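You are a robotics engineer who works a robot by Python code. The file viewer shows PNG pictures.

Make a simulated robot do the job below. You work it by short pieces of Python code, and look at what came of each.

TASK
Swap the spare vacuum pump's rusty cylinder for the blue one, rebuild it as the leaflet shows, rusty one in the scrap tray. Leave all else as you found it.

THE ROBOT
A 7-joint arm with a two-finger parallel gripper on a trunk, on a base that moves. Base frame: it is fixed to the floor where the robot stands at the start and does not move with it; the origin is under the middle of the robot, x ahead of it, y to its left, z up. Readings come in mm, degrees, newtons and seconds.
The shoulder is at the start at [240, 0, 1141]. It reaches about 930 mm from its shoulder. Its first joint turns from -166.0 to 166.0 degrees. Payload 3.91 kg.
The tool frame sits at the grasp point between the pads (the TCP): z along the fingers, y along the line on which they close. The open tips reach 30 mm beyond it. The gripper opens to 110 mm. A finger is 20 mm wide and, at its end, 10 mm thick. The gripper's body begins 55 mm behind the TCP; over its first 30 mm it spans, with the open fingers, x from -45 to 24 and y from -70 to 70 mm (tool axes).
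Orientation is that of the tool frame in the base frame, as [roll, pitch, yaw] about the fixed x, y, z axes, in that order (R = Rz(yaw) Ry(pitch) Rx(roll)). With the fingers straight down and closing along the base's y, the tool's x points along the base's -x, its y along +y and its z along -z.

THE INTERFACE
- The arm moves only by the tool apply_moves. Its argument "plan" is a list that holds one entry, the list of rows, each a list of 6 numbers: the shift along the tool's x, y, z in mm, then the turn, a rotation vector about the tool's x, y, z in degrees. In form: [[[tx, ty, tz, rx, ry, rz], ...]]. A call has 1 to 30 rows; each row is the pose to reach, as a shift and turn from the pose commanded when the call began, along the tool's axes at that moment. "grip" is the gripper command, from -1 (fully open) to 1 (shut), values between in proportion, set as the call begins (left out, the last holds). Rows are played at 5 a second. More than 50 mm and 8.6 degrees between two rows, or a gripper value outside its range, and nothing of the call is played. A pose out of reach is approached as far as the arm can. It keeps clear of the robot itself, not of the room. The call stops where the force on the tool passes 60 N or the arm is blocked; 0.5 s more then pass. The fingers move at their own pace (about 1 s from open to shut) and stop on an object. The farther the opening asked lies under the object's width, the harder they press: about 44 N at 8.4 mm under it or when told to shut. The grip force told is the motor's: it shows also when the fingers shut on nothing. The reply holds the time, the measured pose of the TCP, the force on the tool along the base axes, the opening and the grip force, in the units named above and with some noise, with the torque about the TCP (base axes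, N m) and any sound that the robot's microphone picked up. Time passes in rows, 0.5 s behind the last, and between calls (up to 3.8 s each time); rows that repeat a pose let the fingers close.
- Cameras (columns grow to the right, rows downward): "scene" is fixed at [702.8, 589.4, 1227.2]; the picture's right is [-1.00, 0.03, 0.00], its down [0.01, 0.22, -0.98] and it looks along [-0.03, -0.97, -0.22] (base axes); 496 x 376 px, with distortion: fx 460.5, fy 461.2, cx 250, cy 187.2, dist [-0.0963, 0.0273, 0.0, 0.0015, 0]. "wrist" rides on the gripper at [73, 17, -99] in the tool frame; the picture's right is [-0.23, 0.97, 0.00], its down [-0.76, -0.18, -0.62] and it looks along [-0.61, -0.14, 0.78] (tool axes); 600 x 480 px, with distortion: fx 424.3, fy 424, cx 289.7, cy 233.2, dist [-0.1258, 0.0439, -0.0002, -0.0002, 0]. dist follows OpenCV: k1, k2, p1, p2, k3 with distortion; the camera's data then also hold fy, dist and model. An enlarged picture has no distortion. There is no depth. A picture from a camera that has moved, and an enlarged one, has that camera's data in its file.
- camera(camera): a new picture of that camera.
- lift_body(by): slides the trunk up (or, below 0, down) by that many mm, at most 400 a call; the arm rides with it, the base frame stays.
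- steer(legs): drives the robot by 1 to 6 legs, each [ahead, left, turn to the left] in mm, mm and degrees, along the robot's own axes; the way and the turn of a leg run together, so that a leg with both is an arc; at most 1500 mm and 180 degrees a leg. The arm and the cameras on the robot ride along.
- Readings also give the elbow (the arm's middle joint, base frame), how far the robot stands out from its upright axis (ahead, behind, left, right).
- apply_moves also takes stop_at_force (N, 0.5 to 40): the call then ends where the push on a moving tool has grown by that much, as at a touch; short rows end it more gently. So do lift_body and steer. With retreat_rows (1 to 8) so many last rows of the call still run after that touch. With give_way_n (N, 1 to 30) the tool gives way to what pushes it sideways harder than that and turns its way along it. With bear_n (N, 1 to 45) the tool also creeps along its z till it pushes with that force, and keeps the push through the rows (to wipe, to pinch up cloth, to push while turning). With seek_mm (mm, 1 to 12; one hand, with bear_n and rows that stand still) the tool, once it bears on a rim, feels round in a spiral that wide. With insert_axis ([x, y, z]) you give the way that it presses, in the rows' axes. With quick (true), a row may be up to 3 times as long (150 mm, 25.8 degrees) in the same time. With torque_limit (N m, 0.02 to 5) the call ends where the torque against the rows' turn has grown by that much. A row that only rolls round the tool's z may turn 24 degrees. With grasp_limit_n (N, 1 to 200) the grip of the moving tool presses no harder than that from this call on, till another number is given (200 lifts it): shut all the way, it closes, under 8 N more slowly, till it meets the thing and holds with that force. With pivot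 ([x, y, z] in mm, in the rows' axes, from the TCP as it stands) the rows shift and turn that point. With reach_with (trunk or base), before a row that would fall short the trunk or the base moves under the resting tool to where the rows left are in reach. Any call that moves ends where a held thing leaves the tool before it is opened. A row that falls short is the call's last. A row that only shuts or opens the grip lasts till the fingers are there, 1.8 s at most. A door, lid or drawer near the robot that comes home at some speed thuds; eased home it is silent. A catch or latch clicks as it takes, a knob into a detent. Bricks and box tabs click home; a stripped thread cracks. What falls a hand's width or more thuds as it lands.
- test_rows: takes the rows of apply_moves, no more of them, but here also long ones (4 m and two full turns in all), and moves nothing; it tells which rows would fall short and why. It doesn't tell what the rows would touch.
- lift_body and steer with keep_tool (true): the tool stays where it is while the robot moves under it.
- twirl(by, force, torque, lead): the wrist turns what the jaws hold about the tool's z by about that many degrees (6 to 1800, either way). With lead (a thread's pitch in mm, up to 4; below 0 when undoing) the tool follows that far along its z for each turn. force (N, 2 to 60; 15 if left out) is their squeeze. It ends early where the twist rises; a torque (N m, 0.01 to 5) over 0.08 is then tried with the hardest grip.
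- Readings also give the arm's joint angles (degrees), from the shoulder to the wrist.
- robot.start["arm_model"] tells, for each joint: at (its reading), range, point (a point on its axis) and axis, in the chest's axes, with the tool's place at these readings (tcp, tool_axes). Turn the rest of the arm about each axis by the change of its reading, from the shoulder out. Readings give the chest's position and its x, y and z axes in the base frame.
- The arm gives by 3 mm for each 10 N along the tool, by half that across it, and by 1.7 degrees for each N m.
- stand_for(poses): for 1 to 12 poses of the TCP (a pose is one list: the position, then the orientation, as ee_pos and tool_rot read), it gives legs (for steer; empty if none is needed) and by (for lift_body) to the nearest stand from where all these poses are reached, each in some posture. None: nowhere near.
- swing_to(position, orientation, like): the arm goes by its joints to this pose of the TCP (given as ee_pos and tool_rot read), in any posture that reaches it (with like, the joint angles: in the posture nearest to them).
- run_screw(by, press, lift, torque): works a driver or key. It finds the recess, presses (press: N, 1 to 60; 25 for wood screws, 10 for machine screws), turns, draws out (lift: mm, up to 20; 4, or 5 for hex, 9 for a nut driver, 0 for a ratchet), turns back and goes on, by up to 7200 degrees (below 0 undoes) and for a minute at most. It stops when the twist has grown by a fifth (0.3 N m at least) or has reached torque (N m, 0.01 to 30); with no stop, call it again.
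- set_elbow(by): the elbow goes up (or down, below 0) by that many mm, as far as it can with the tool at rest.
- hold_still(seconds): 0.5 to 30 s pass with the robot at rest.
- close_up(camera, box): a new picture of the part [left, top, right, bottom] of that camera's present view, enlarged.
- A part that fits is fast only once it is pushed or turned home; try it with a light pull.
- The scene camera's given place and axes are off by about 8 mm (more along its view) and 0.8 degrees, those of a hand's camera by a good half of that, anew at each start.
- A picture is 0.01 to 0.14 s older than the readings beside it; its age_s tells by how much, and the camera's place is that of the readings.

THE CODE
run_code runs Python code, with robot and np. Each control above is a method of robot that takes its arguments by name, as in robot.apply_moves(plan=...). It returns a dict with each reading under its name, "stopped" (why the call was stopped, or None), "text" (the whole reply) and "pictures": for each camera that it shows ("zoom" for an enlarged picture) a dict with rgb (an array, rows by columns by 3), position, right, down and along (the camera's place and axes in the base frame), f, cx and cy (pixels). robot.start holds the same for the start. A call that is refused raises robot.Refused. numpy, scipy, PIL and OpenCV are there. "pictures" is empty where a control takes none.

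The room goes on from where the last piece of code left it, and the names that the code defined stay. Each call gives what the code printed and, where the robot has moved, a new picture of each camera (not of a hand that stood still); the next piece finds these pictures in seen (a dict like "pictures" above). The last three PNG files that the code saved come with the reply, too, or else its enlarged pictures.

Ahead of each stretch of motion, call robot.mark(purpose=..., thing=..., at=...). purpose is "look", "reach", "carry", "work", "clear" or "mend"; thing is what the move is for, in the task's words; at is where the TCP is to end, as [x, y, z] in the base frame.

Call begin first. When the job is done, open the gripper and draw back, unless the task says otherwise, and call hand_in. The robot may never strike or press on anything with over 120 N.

Request:
begin()

```text
The code runs in /workdir/runs/start0.
time: 0.0
ee_pos: [405.0, -256.8, 1180.8]
tool_rot: [180.0, 0.0, -179.9]
wrist_force: [0.5, 0.1, 0.1]
wrist_torque: [-0.02, -0.01, 0.01]
opening: 109.9
finger_force: 0.0
joint angles: [-15.9, 113.4, 57.2, 125.8, 51.5, 99.9, 59.7]
elbow: [558.8, 59.6, 1299.9]
trunk travel left (down, up): [-656.0, 27.0]
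robot x, y, heading: [1.4, -0.2, 0.1]
stands out: [637.0, 340.0, 340.0, 340.0]
chest position: [139.6, -1.0, 1139.7]
chest axes: [[1.0, 0.0, 0.0], [0.0, 1.0, 0.0], [0.0, 0.0, 1.0]]
at 0 s; pictures: scene, wrist
```

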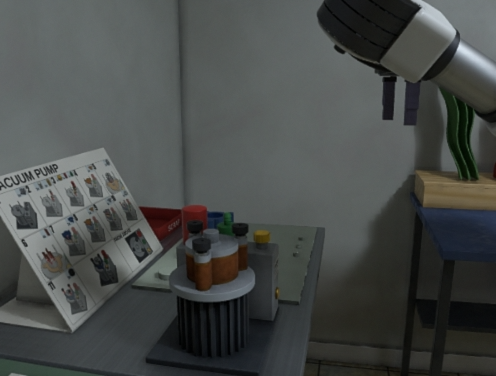

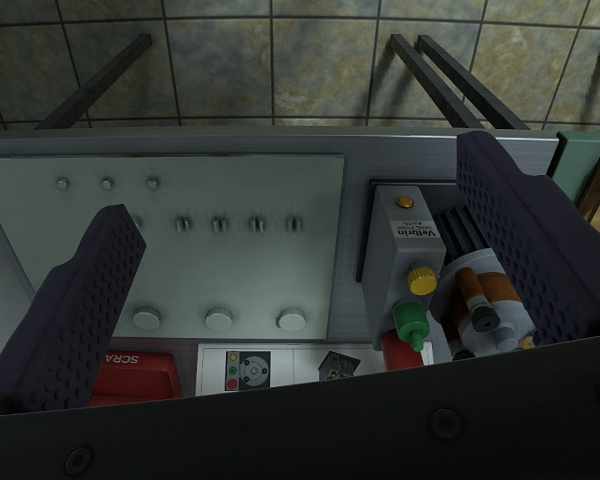

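```python
from PIL import Image
print(robot.start.keys())
print(robot.start['arm_model'])
print({k:{a:b for a,b in v.items() if a!='rgb'} for k,v in robot.start['pictures'].items()})
def sv(p,name):
    Image.fromarray(p['rgb']).save(name)
r=robot.close_up(camera='scene',box=[0,140,170,340])
print(r['pictures']['zoom']['rgb'].shape, r['text'])
sv(r['pictures']['zoom'],'a.png')
r=robot.close_up(camera='scene',box=[130,190,330,376])
sv(r['pictures']['zoom'],'b.png')
```

```text
dict_keys(['stopped', 'text', 'time', 'ee_pos', 'tool_rot', 'wrist_force', 'wrist_torque', 'opening', 'finger_force', 'joint angles', 'elbow', 'trunk travel left (down, up)', 'robot x, y, heading', 'stands out', 'chest position', 'chest axes', 'pictures', 'arm_model'])
{'at': [-15.93, 113.39, 57.18, 125.79, 51.52, 99.87, 59.73], 'range': [[-164.0, 164.0], [-66.0, 124.0], [-147.0, 147.0], [2.0, 147.0], [-164.0, 164.0], [-115.0, 115.0], [-172.0, 172.0]], 'point': [[100.0, 0.0, 100.0], [100.0, 0.0, 0.0], [195.3, 27.2, 42.9], [418.6, 60.1, 160.5], [387.1, -48.6, 201.8], [265.5, -256.9, 243.8], [265.5, -256.8, 173.8]], 'axis': [[0.0, 0.0, -1.0], [0.2745, -0.9616, 0.0], [0.8826, 0.252, 0.397], [0.4696, -0.4295, -0.7713], [-0.4968, -0.8508, 0.1713], [0.8636, -0.5043, -0.0001], [0.0, 0.0001, -1.0]], 'slides': [False, False, False, False, False, False, False], 'tcp': [265.5, -256.8, 38.8], 'tool_axes': [[-1.0, 0.0002, 0.0], [0.0002, 1.0, 0.0001], [0.0, 0.0001, -1.0]]}
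{'scene': {'position': array([ 702.8,  589.4, 1227.2]), 'right': array([-0.9996,  0.0273,  0.    ]), 'down': array([ 0.006 ,  0.2204, -0.9754]), 'along': array([-0.0266, -0.975 , -0.2205]), 'f': 460.5, 'cx': 250.0, 'cy': 187.2, 'fy': 461.2, 'dist': array([-0.0963,  0.0273,  0.    ,  0.0015,  0.    ]), 'model': 'radial', 'age_s': 0.106}, 'wrist': {'position': array([ 333.4, -239.8, 1278.1]), 'right': array([2.258e-01, 9.742e-01, 2.000e-04]), 'down': array([ 0.7623, -0.1768,  0.6227]), 'along': array([ 0.6066, -0.1405, -0.7825]), 'f': 424.3, 'cx': 289.7, 'cy': 233.2, 'fy': 424.0, 'dist': array([-0.1258,  0.0439, -0.0002, -0.0002,  0.    ]), 'model': 'radial', 'age_s': 0.052}}
(375, 496, 3) 1.81 times; it has an f, cx and cy of its own
at 0 s; pictures: a.png, b.png
```

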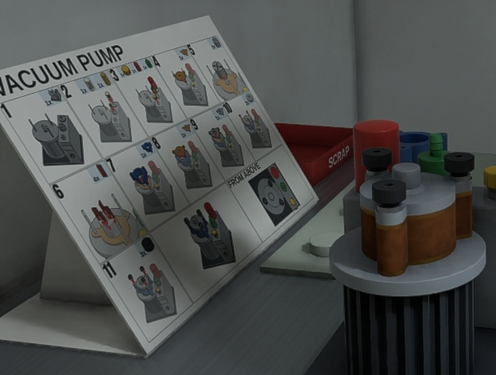

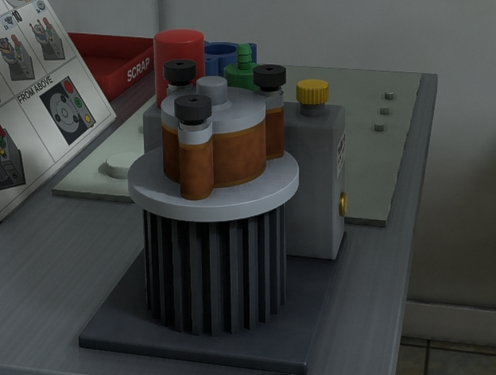

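```python
import cv2
def zoom(cam,box,name=None,scale=2,gain=1.0):
    r=robot.close_up(camera=cam,box=box)
    p=r['pictures']['zoom']
    if name:
        im=p['rgb'].astype(float)
        im=255*(im/255*gain).clip(0,1)**0.8
        im=cv2.resize(im.astype(np.uint8),None,fx=scale,fy=scale,interpolation=cv2.INTER_CUBIC)
        Image.fromarray(im).save(name)
    return p
zoom('scene',[0,170,80,232],'a.png',gain=1.3)
zoom('scene',[55,155,137,217],'b.png',gain=1.3)
zoom('scene',[20,220,102,282],'c.png',gain=1.3)
```

```text
at 0 s; pictures: a.png, b.png, c.png
```

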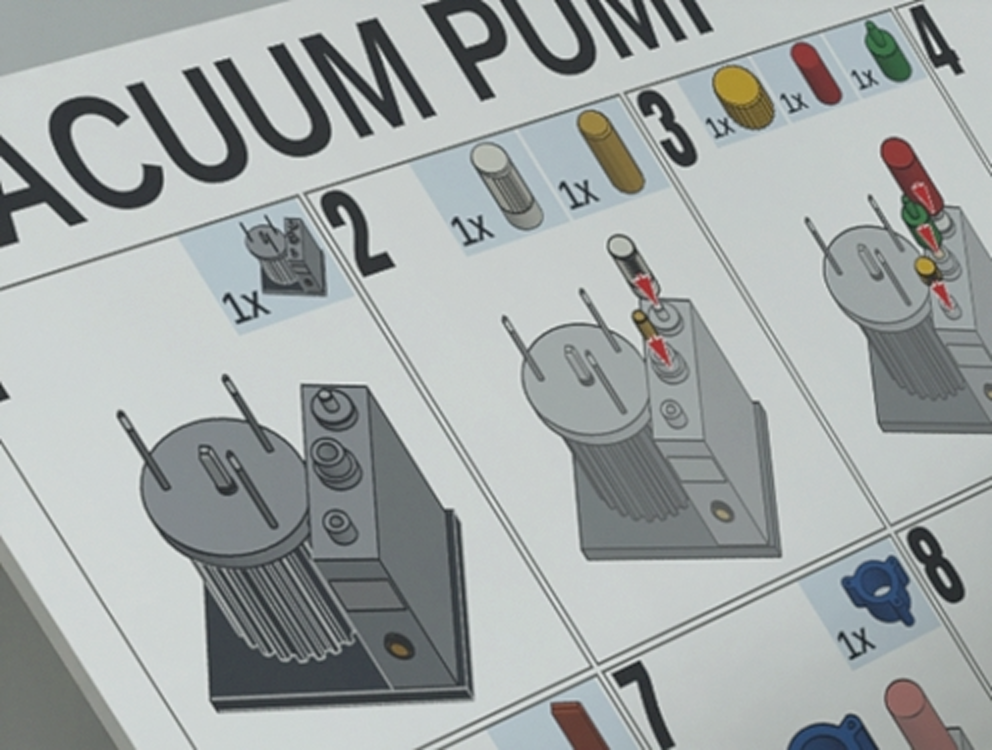

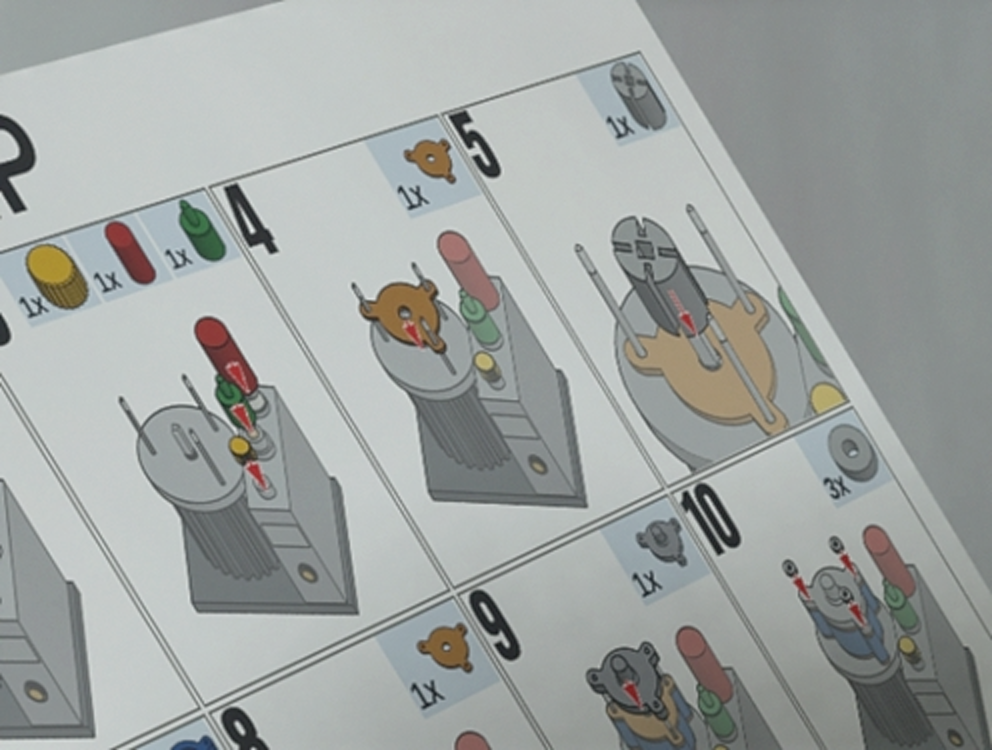

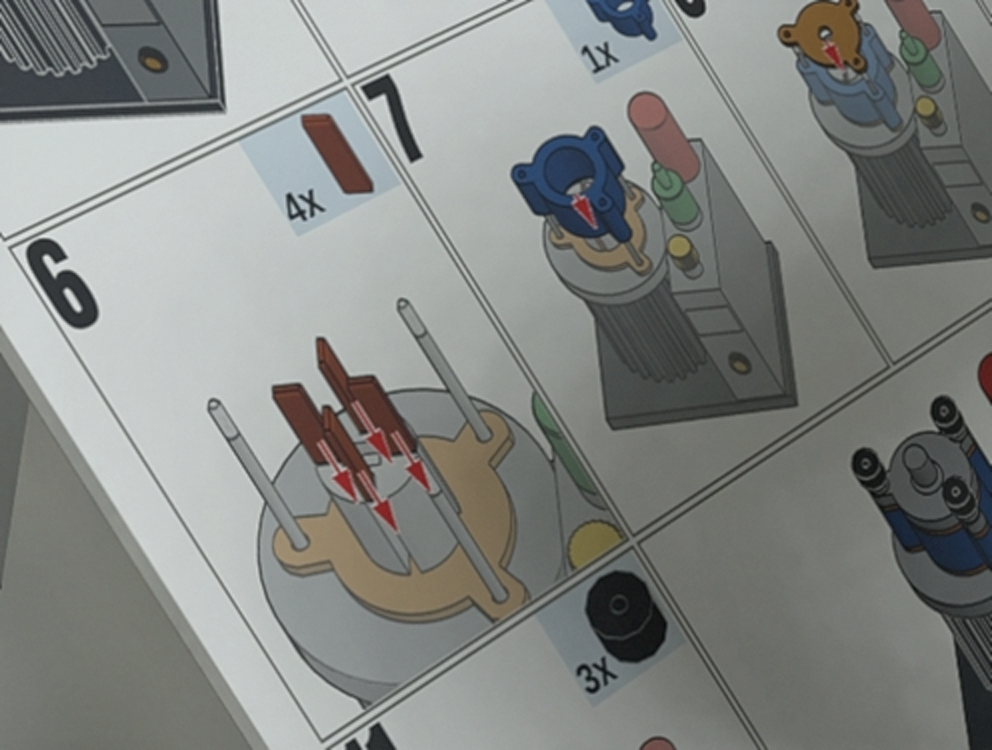

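```python
zoom('scene',[70,190,152,252],'a.png',gain=1.3)
zoom('scene',[82,225,164,287],'b.png',gain=1.3)
zoom('scene',[40,265,122,327],'c.png',gain=1.3)
```

```text
at 0 s; pictures: a.png, b.png, c.png
```

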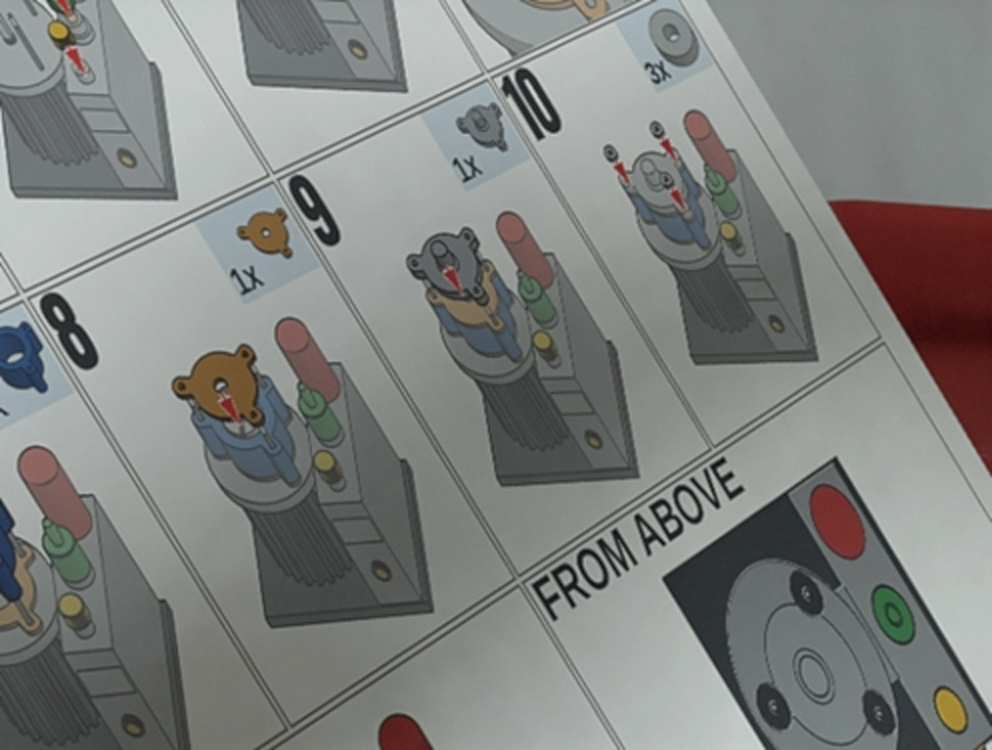

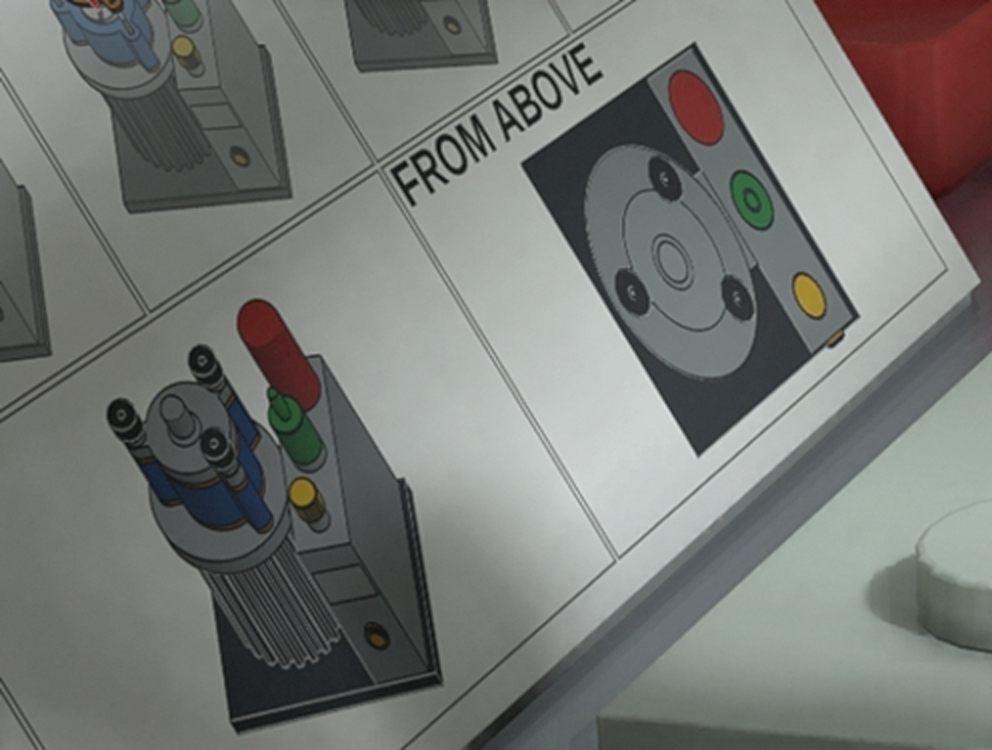

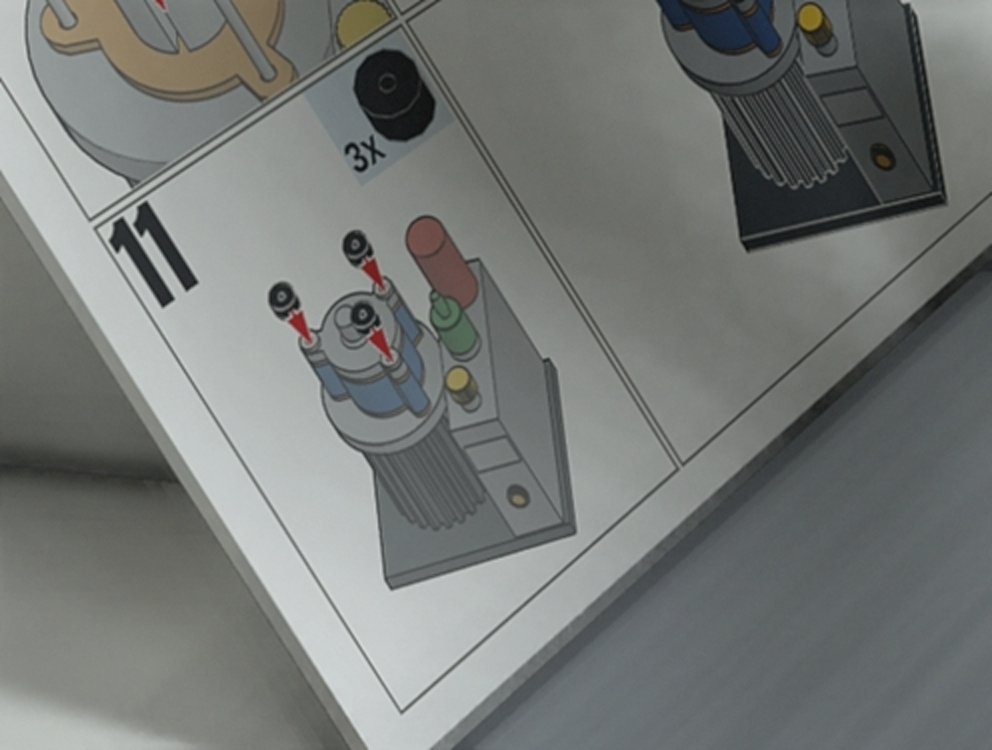

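```python
pS1=zoom('scene',[172,215,256,279],'a.png',gain=1.6)
pS2=zoom('scene',[165,245,265,321],'b.png',gain=1.6)
pS3=zoom('scene',[175,195,335,315],'c.png',gain=1.6)
```

```text
at 0 s; pictures: a.png, b.png, c.png
```

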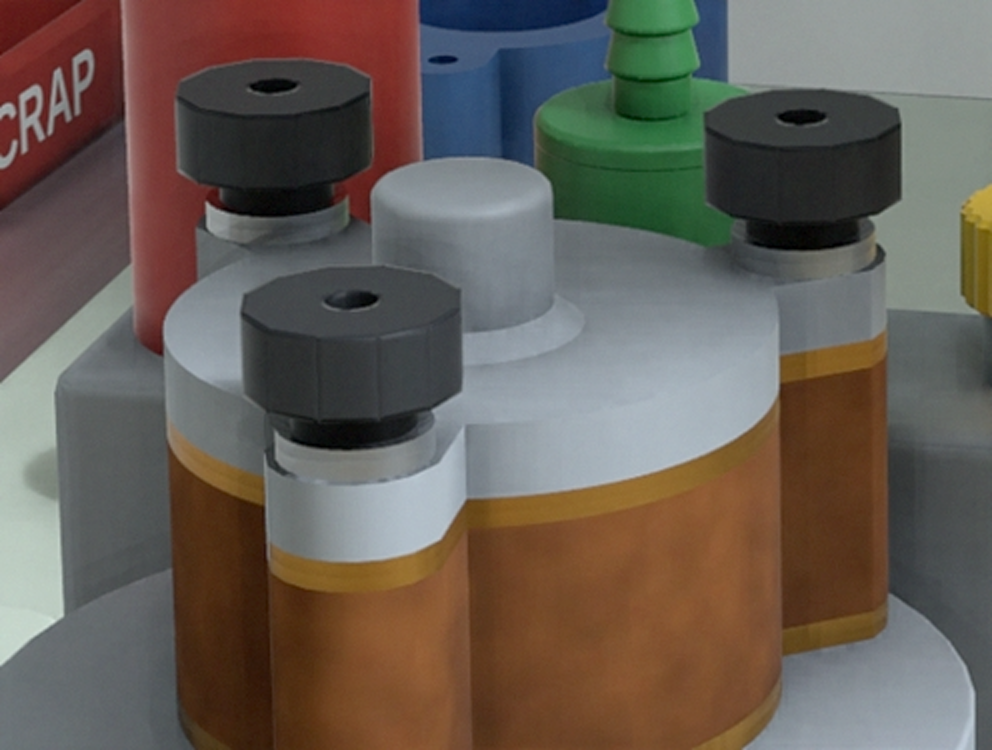

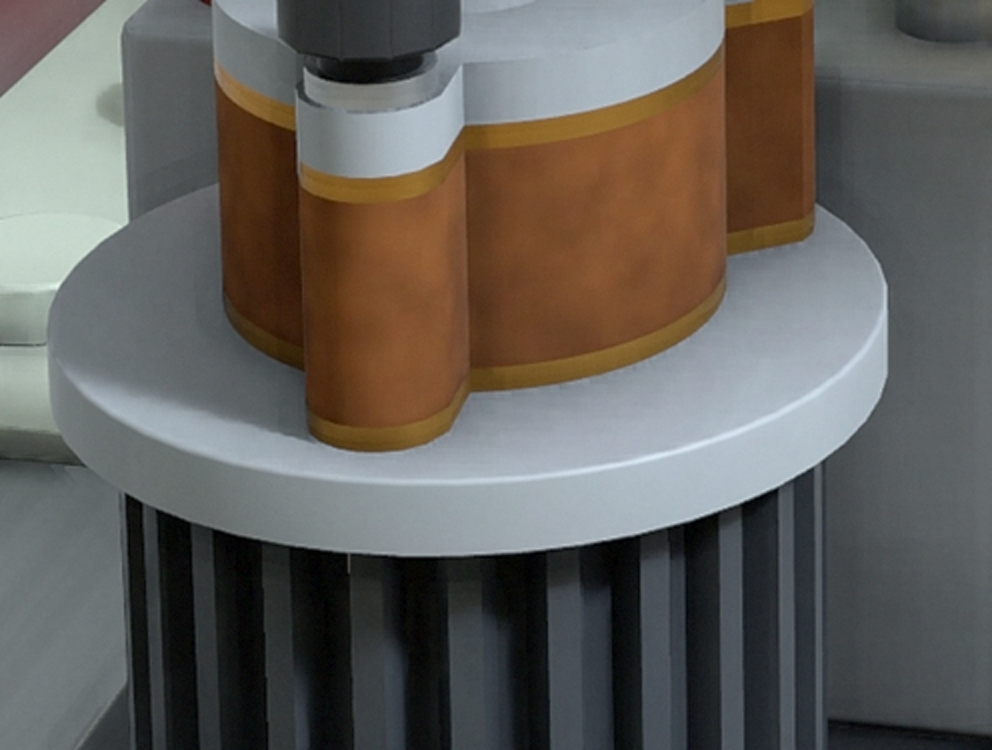

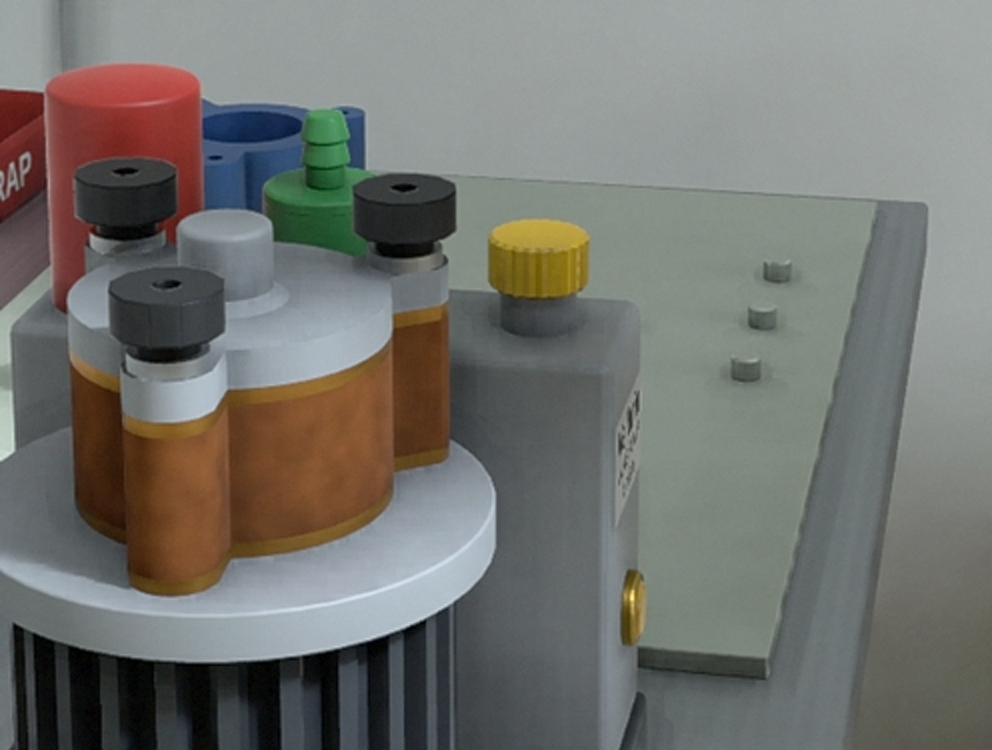

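```python
pW1=zoom('wrist',[400,230,560,358],'a.png',gain=1.6)
pW2=zoom('wrist',[40,150,340,390],'b.png',gain=1.3)
pW3=zoom('wrist',[80,300,280,420],'c.png',gain=1.3)
```

```text
at 0 s; pictures: a.png, b.png, c.png
```

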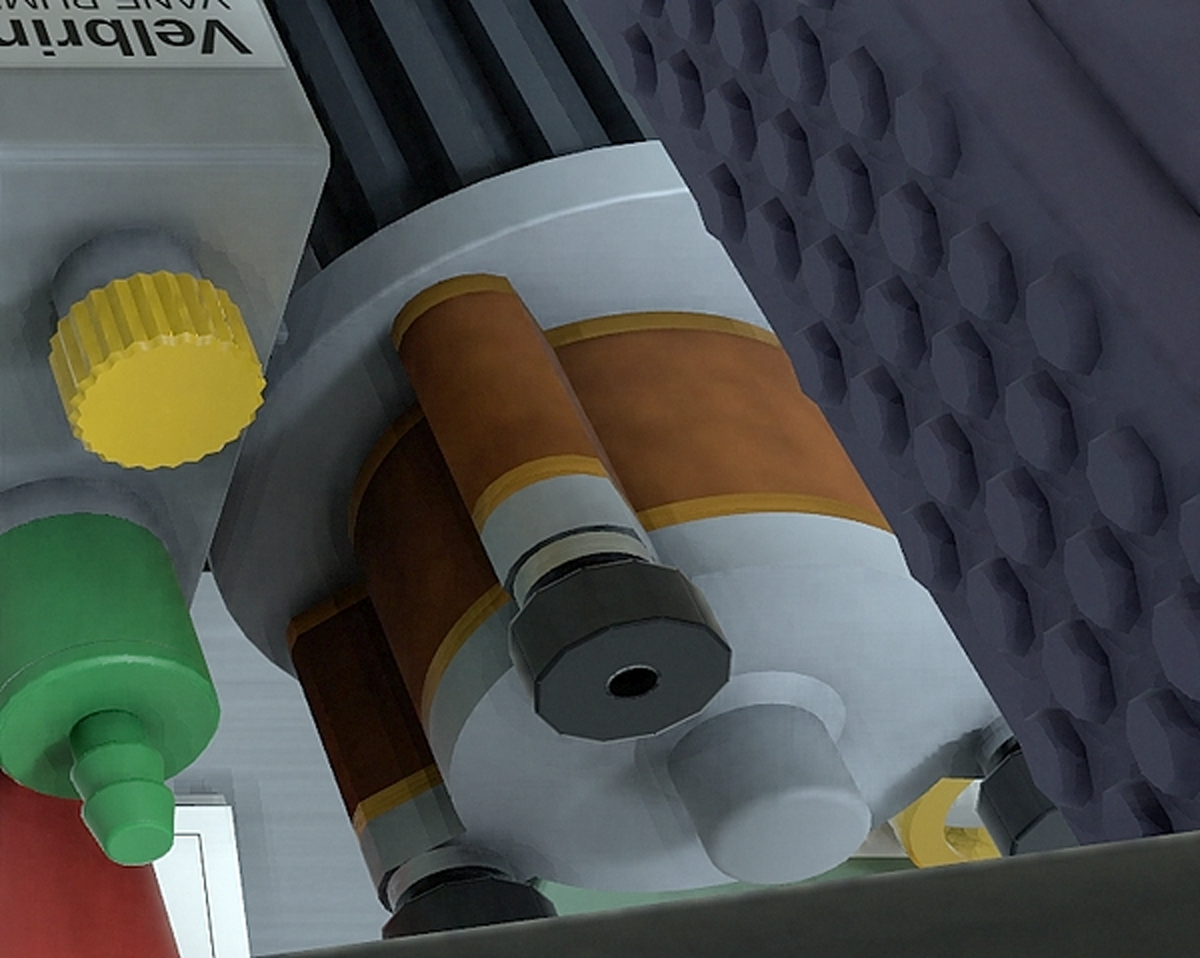

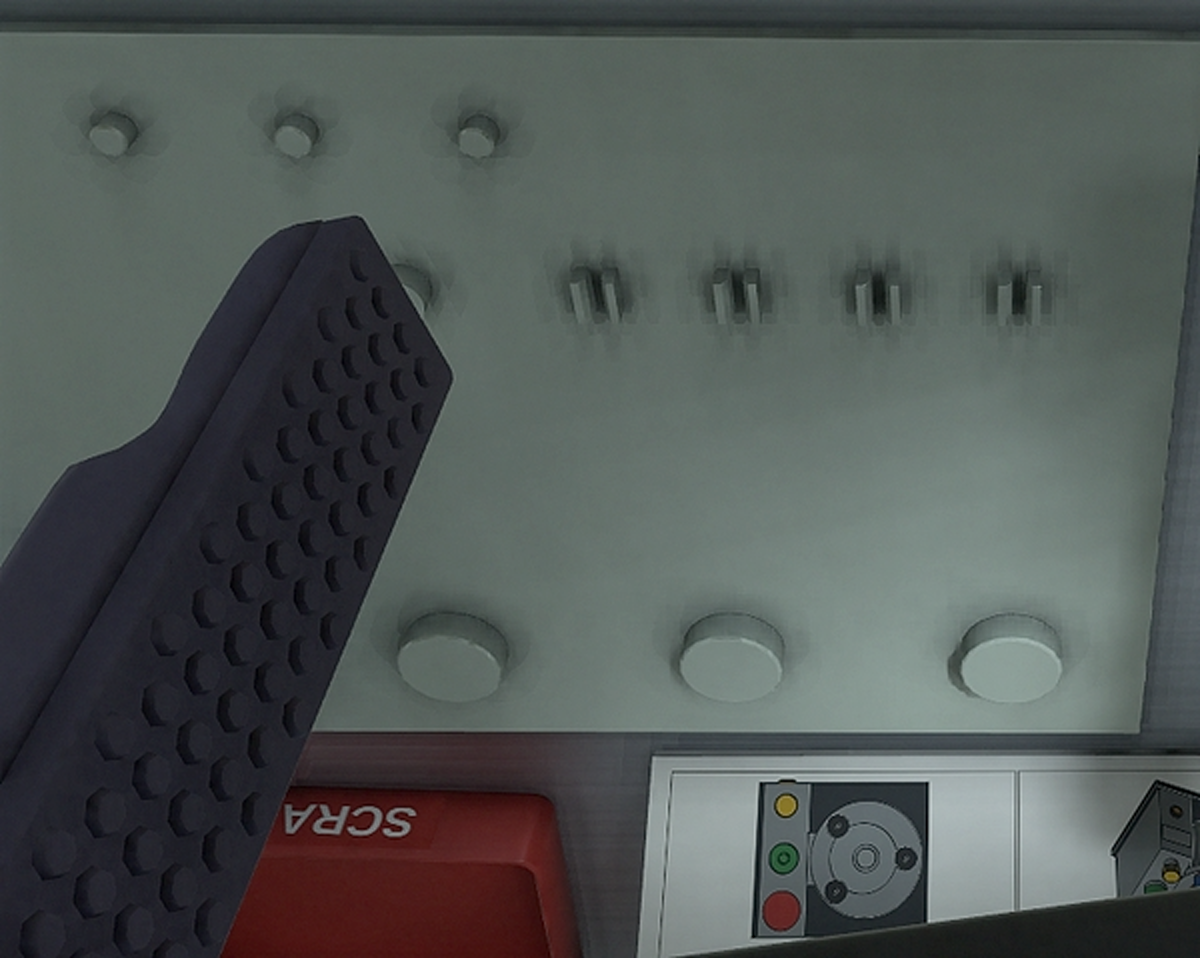

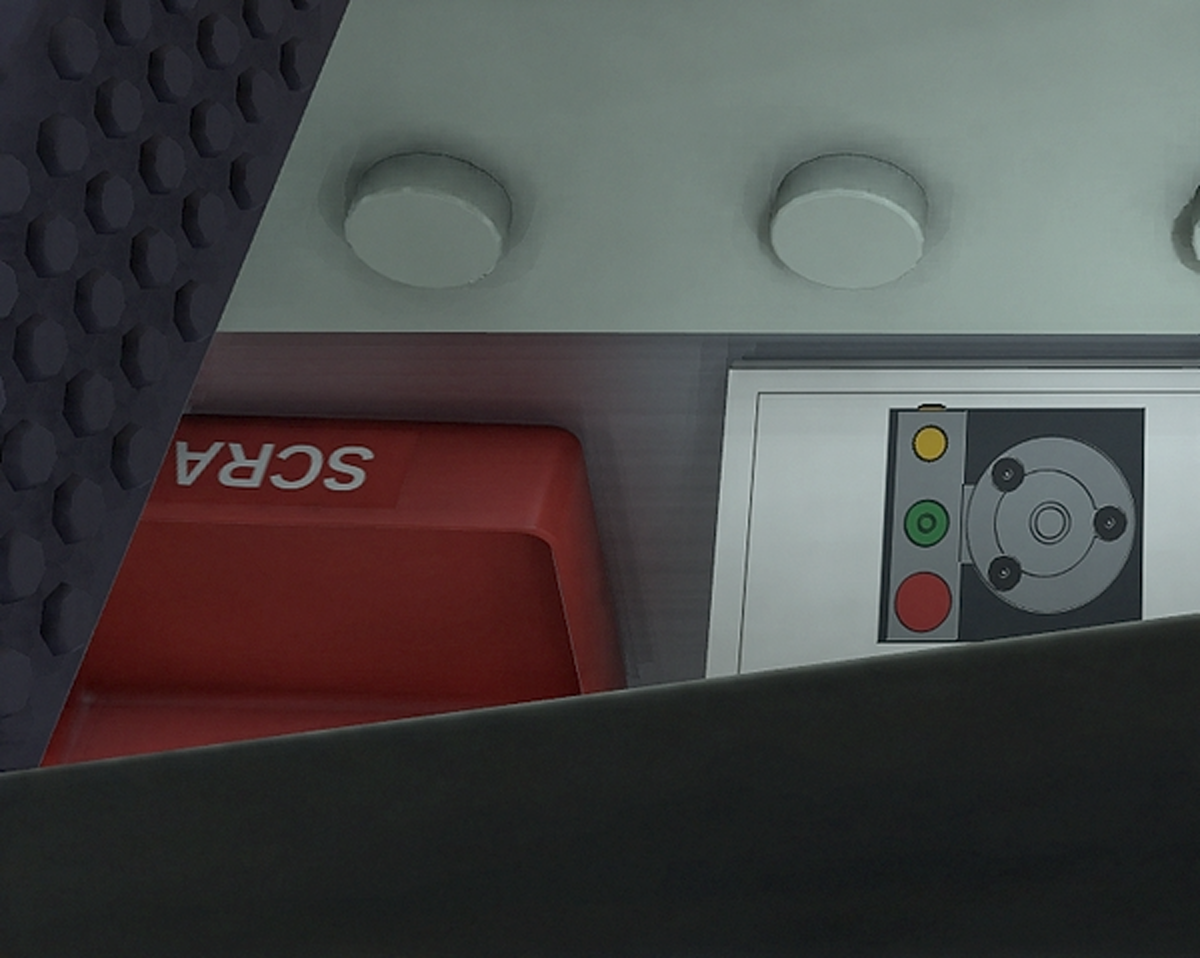

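```python
from scipy.spatial.transform import Rotation as Rot
def ray(p,u,v,scale=1):
    if scale!=1:
        u=(u+0.5)/scale-0.5; v=(v+0.5)/scale-0.5
    f=p['f']; fy=p.get('fy',f)
    if p.get('dist') is not None:
        K=np.array([[f,0,p['cx']],[0,fy,p['cy']],[0,0,1.]])
        x,y=cv2.undistortPoints(np.array([[[u,v]]],float),K,np.array(p['dist'],float))[0,0]
    else:
        x=(u-p['cx'])/f; y=(v-p['cy'])/fy
    d=x*np.array(p['right'])+y*np.array(p['down'])+np.array(p['along'])
    return np.array(p['position'],float),d/np.linalg.norm(d)
def tri(rays):
    A=np.zeros((3,3));b=np.zeros(3)
    for o,d in rays:
        M=np.eye(3)-np.outer(d,d);A+=M;b+=M@o
    x=np.linalg.solve(A,b)
    return x,[round(float(np.linalg.norm((np.eye(3)-np.outer(d,d))@(x-o))),2) for o,d in rays]
def onz(r,z):
    o,d=r; return o+d*(z-o[2])/d[2]
def proj(p,X,scale=1):
    X=np.atleast_2d(X)-np.array(p['position'])
    c=np.stack([X@np.array(p['right']),X@np.array(p['down']),X@np.array(p['along'])],1)
    x=c[:,0]/c[:,2];y=c[:,1]/c[:,2]
    if p.get('dist') is not None:
        k1,k2,p1,p2,k3=p['dist'];r2=x*x+y*y;s=1+k1*r2+k2*r2*r2+k3*r2**3
        x,y=x*s+2*p1*x*y+p2*(r2+2*x*x),y*s+p1*(r2+2*y*y)+2*p2*x*y
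    uv=np.stack([x*p['f']+p['cx'],y*p.get('fy',p['f'])+p['cy']],1)
    return (uv+0.5)*scale-0.5
np.set_printoptions(precision=2,suppress=True)
print({a:b for a,b in pS1.items() if a!='rgb'})
print({a:b for a,b in pW1.items() if a!='rgb'})
print('nutA',tri([ray(pS1,802,117,2),ray(pW1,632,681,2)]))
print('knob',tri([ray(pS1,462,183,2),ray(pW1,793,835,2)]))
print('yellow',tri([ray(pS3,538,236,2),ray(pW1,167,403,2)]))
print('green',tri([ray(pS3,326,114,2),ray(pW1,134,838,2)]))
for a,b in [((777,262),(108,139)),((762,309),(293,140)),((745,360),(476,141))]:
    print('post',tri([ray(pS3,*a,2),ray(pW2,*b,2)]))
print('matcorner',tri([ray(pS3,768,659,2),ray(robot.start['pictures']['wrist'],344,155)]))
```

```text
{'position': array([ 702.8,  589.4, 1227.2]), 'right': array([-1.  ,  0.03,  0.  ]), 'down': array([ 0.01,  0.22, -0.98]), 'along': array([-0.03, -0.97, -0.22]), 'f': 2679.3, 'cx': 459.1, 'cy': -161.9, 'age_s': 0.106}
{'position': array([ 333.4, -239.8, 1278.1]), 'right': array([0.23, 0.97, 0.  ]), 'down': array([ 0.76, -0.18,  0.62]), 'along': array([ 0.61, -0.14, -0.78]), 'f': 1451.7, 'cx': -380.7, 'cy': 18.5, 'age_s': 0.052}
nutA (array([ 701.19, -118.96, 1006.88]), [2.57, 2.57])
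knob (array([ 746.22,  -92.43, 1006.18]), [2.18, 2.18])
yellow (array([ 663.35, -175.42,  974.64]), [2.77, 2.77])
green (array([ 722.97, -190.31, 1006.78]), [2.43, 2.43])
post (array([ 536.52, -588.34,  824.34]), [3.36, 3.36])
post (array([ 550.8 , -529.57,  823.9 ]), [3.38, 3.38])
post (array([ 565.08, -471.33,  823.51]), [3.26, 3.26])
matcorner (array([ 586.52, -230.  ,  814.54]), [1.86, 1.86])
at 0 s; pictures: none, as the robot has not moved
```

```python
W0=robot.start['pictures']['wrist'];S0=robot.start['pictures']['scene']
for n,uv in [('ped1',(1011,665)),('ped2',(731,665)),('ped3',(450,665))]:
    print(n,onz(ray(pW2,*uv,2),825))
for n,uv in [('matTR',(344,155)),('matBR',(327,338)),('table edge',(300,128)),('table edge',(0,131)),('tableend',(558,138)),('leaf',(198,344)),('scrap',(172,353))]:
    print(n,onz(ray(W0,*uv),813))
print('nutB',onz(ray(pS1,351,299,2),1006.9),'nutC',onz(ray(pS1,273,86,2),1006.9),'nutA',onz(ray(pS1,802,117,2),1006.9))
print('blue',onz(ray(pS3,250,125,2),865),onz(ray(pS3,250,125,2),855))
zoom('scene',[0,300,200,376],'a.png',gain=1.6)
zoom('wrist',[480,100,600,260],'b.png',gain=1.6)
zoom('scene',[125,190,245,280],'c.png',gain=1.6)
```

```text
ped1 [ 866.03 -359.6   825.  ]
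ped2 [ 838.63 -477.66  825.  ]
ped3 [ 811.15 -596.13  825.  ]
matTR [ 589.35 -230.59  813.  ]
matBR [ 939.03 -312.6   813.  ]
table edge [ 542.38 -275.72  813.  ]
table edge [ 455.73 -635.64  813.  ]
tableend [621.9   36.02 813.  ]
leaf [ 905.29 -541.82  813.  ]
scrap [ 921.32 -599.92  813.  ]
nutB [ 755.6   -39.14 1006.9 ] nutC [ 773.23 -128.59 1006.9 ] nutA [ 699.62 -112.2  1006.9 ]
blue [ 767.92 -662.49  865.  ] [ 769.72 -697.05  855.  ]
at 0 s; pictures: a.png, b.png, c.png
```

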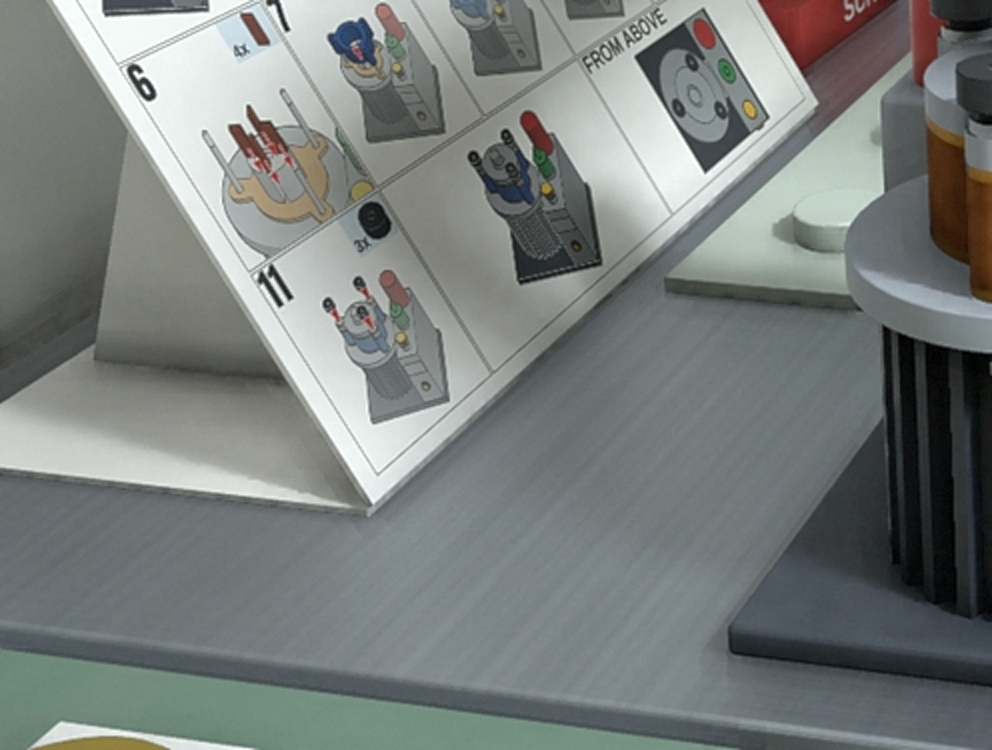

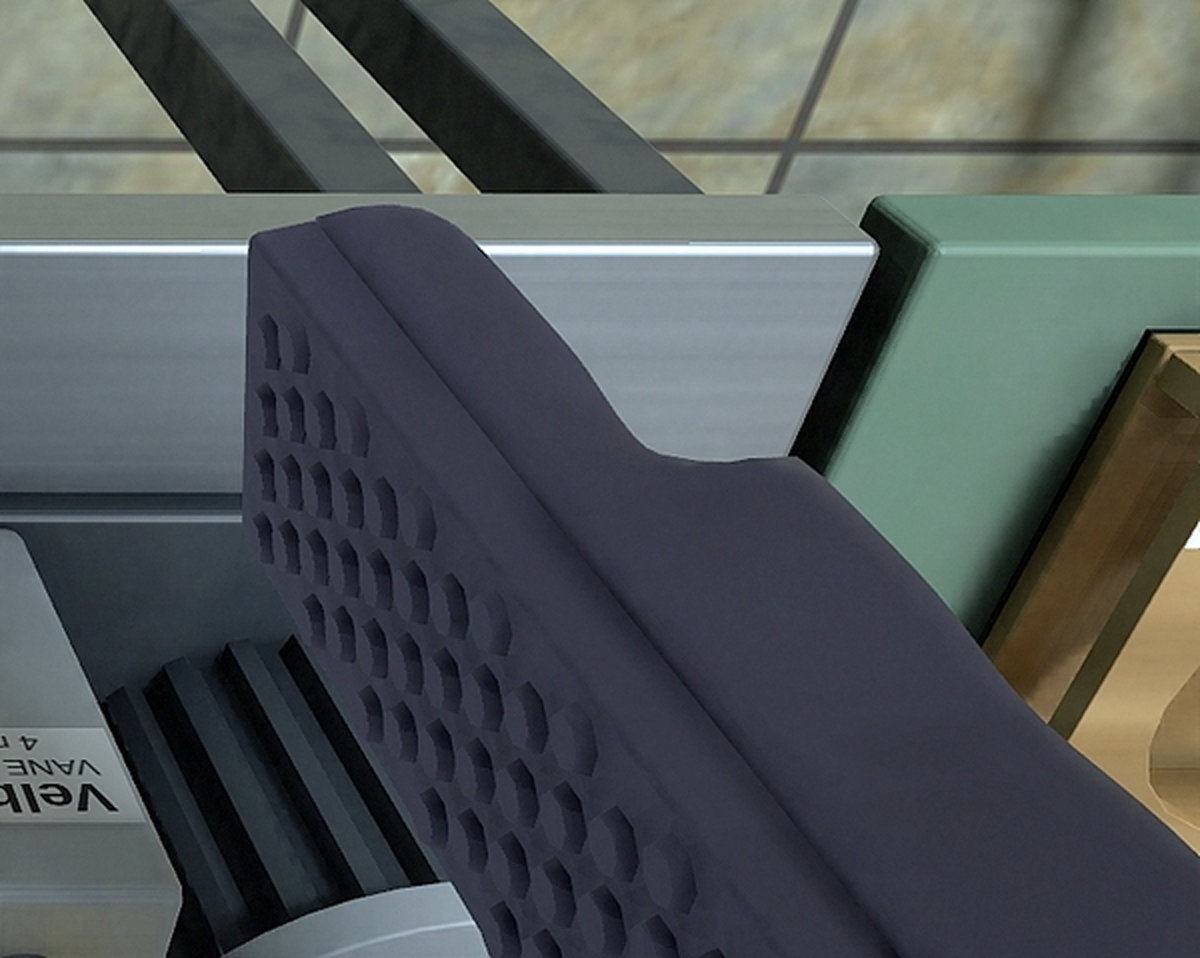

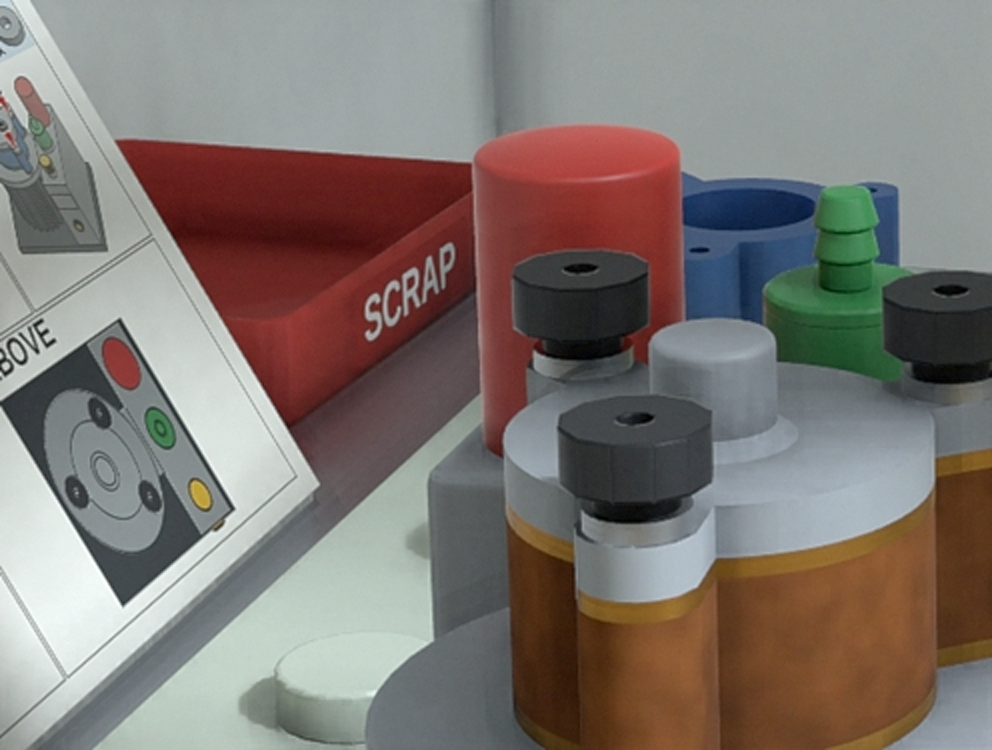

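```python
TH=-13.3
U=np.array([np.cos(np.radians(TH)),np.sin(np.radians(TH)),0]);V=np.array([-U[1],U[0],0])
def uv(u,v,z): return u*U+v*V+np.array([0,0,z])
def rpy(yaw): return [180,0,(180+yaw+180)%360-180]
poses=[list(uv(746,130,1030))+rpy(TH),list(uv(746,81,1120))+rpy(TH),list(uv(659,-326,850))+rpy(TH),list(uv(659,-447,850))+rpy(TH),
 list(uv(927,-148,850))+rpy(TH),list(uv(927,-511,860))+rpy(TH),list(uv(1090,-450,870))+rpy(TH),list(uv(1090,-450,1000))+rpy(TH)]
poses=[[float(x) for x in p] for p in poses]
print(robot.stand_for(poses=poses))
AM=robot.start['arm_model']
def fk(q,chest=np.zeros(3),C=np.eye(3),full=False):
    R=np.eye(3);t=np.zeros(3);pts=[]
    for i in range(7):
        a=np.array(AM['axis'][i]);a=a/np.linalg.norm(a);p=np.array(AM['point'][i])
        Ri=Rot.from_rotvec(a*np.radians(q[i]-AM['at'][i])).as_matrix()
        pts.append(chest+C@(R@p+t))
        t=t+R@(p-Ri@p);R=R@Ri
    P=chest+C@(R@np.array(AM['tcp'])+t);RR=C@R@np.array(AM['tool_axes']).T
    return (P,RR,pts) if full else (P,RR)
print(fk(AM['at'],np.array(robot.start['chest position']),full=True))
print(fk([0]*7,full=True))
```

```text
{'stopped': None, 'text': 'legs: [[300.0, -150.0, 0.0], [0.0, 0.0, -15.0]]\nby: 0.0', 'legs': [[300.0, -150.0, 0.0], [0.0, 0.0, -15.0]], 'by': 0.0, 'pictures': {}}
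(array([ 405.1, -257.8, 1178.5]), array([[-1.,  0.,  0.],
       [ 0.,  1.,  0.],
       [ 0.,  0., -1.]]), [array([ 239.6,   -1. , 1239.7]), array([ 239.6,   -1. , 1139.7]), array([ 334.9,   26.2, 1182.6]), array([ 558.2,   59.1, 1300.2]), array([ 526.7,  -49.6, 1341.5]), array([ 405.1, -257.9, 1383.5]), array([ 405.1, -257.8, 1313.5])])
(array([ 100.11,   -0.01, -925.07]), array([[-1.,  0., -0.],
       [ 0.,  1.,  0.],
       [ 0.,  0., -1.]]), [array([100.,   0., 100.]), array([100.,   0.,   0.]), array([ 100.03,   -0.  , -107.99]), array([ 135.32,   -0.01, -360.04]), array([ 100.09,   -0.04, -475.25]), array([ 100.03,   -0.05, -720.07]), array([ 100.11,    0.  , -790.07])])
at 0 s; pictures: scene, wrist
```

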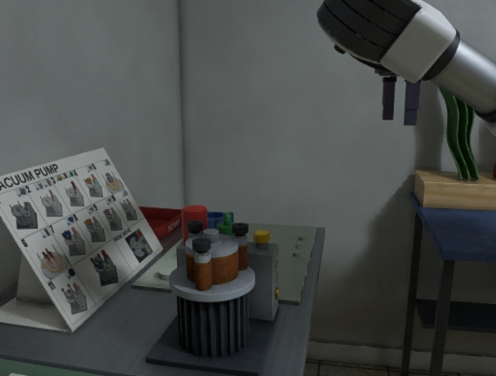

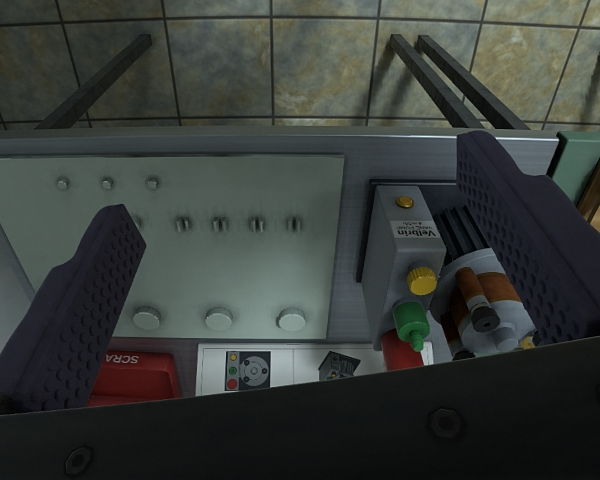

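```python
def touv(X): X=np.array(X); return np.array([X@U,X@V,X[2]])
pS4=zoom('scene',[125,190,245,280])
x,e=tri([ray(pS4,285,320,2),ray(pW3,555,533,2)]);print('tray corner',x,touv(x),e)
zt=x[2]
for n,q in [('far front',(490,165)),('far back',(130,139))]:
    print(n,touv(onz(ray(pS4,*q,2),zt)))
print('inner far floor',touv(onz(ray(pW3,85,705,2),815)))
for q in [(148,36),(395,35),(423,36)]: print('leg',touv(onz(ray(W0,*q),0)))
for q in [(300,135),(0,139),(558,138)]: print('edge',touv(onz(ray(W0,*q),809)))
x,e=tri([ray(pS4,317,486,2),ray(pW3,728,368,2)]);print('leaflet corner',x,touv(x),e)
print('blue',touv(onz(ray(pS3,250,125,2),860)))
```

```text
tray corner [ 917.94 -594.95  850.72] [1030.19 -367.82  850.72] [4.02, 4.02]
far front [1022.71 -549.93  850.72]
far back [1170.62 -557.21  850.72]
inner far floor [1201.64 -576.8   815.  ]
leg [ 669.25 -564.87    0.  ]
leg [666.26 147.76   0.  ]
leg [666.42 230.     0.  ]
edge [ 602.17 -143.27  809.  ]
edge [ 602.4  -521.36  809.  ]
edge [598.8  181.01 809.  ]
leaflet corner [ 900.07 -539.    813.07] [ 999.92 -317.49  813.07] [3.38, 3.38]
blue [ 904.58 -484.67  860.  ]
at 0 s; pictures: 021_zoom.png
```

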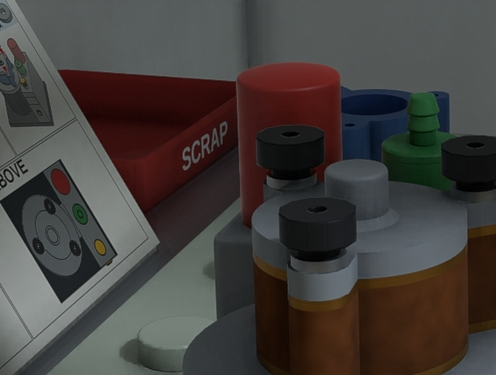

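```python
pS5=zoom('scene',[256,150,496,376],'a.png',gain=2.2)
pW5=zoom('wrist',[0,0,300,240],'b.png',gain=1.6)
```

```text
at 0 s; pictures: a.png, b.png
```

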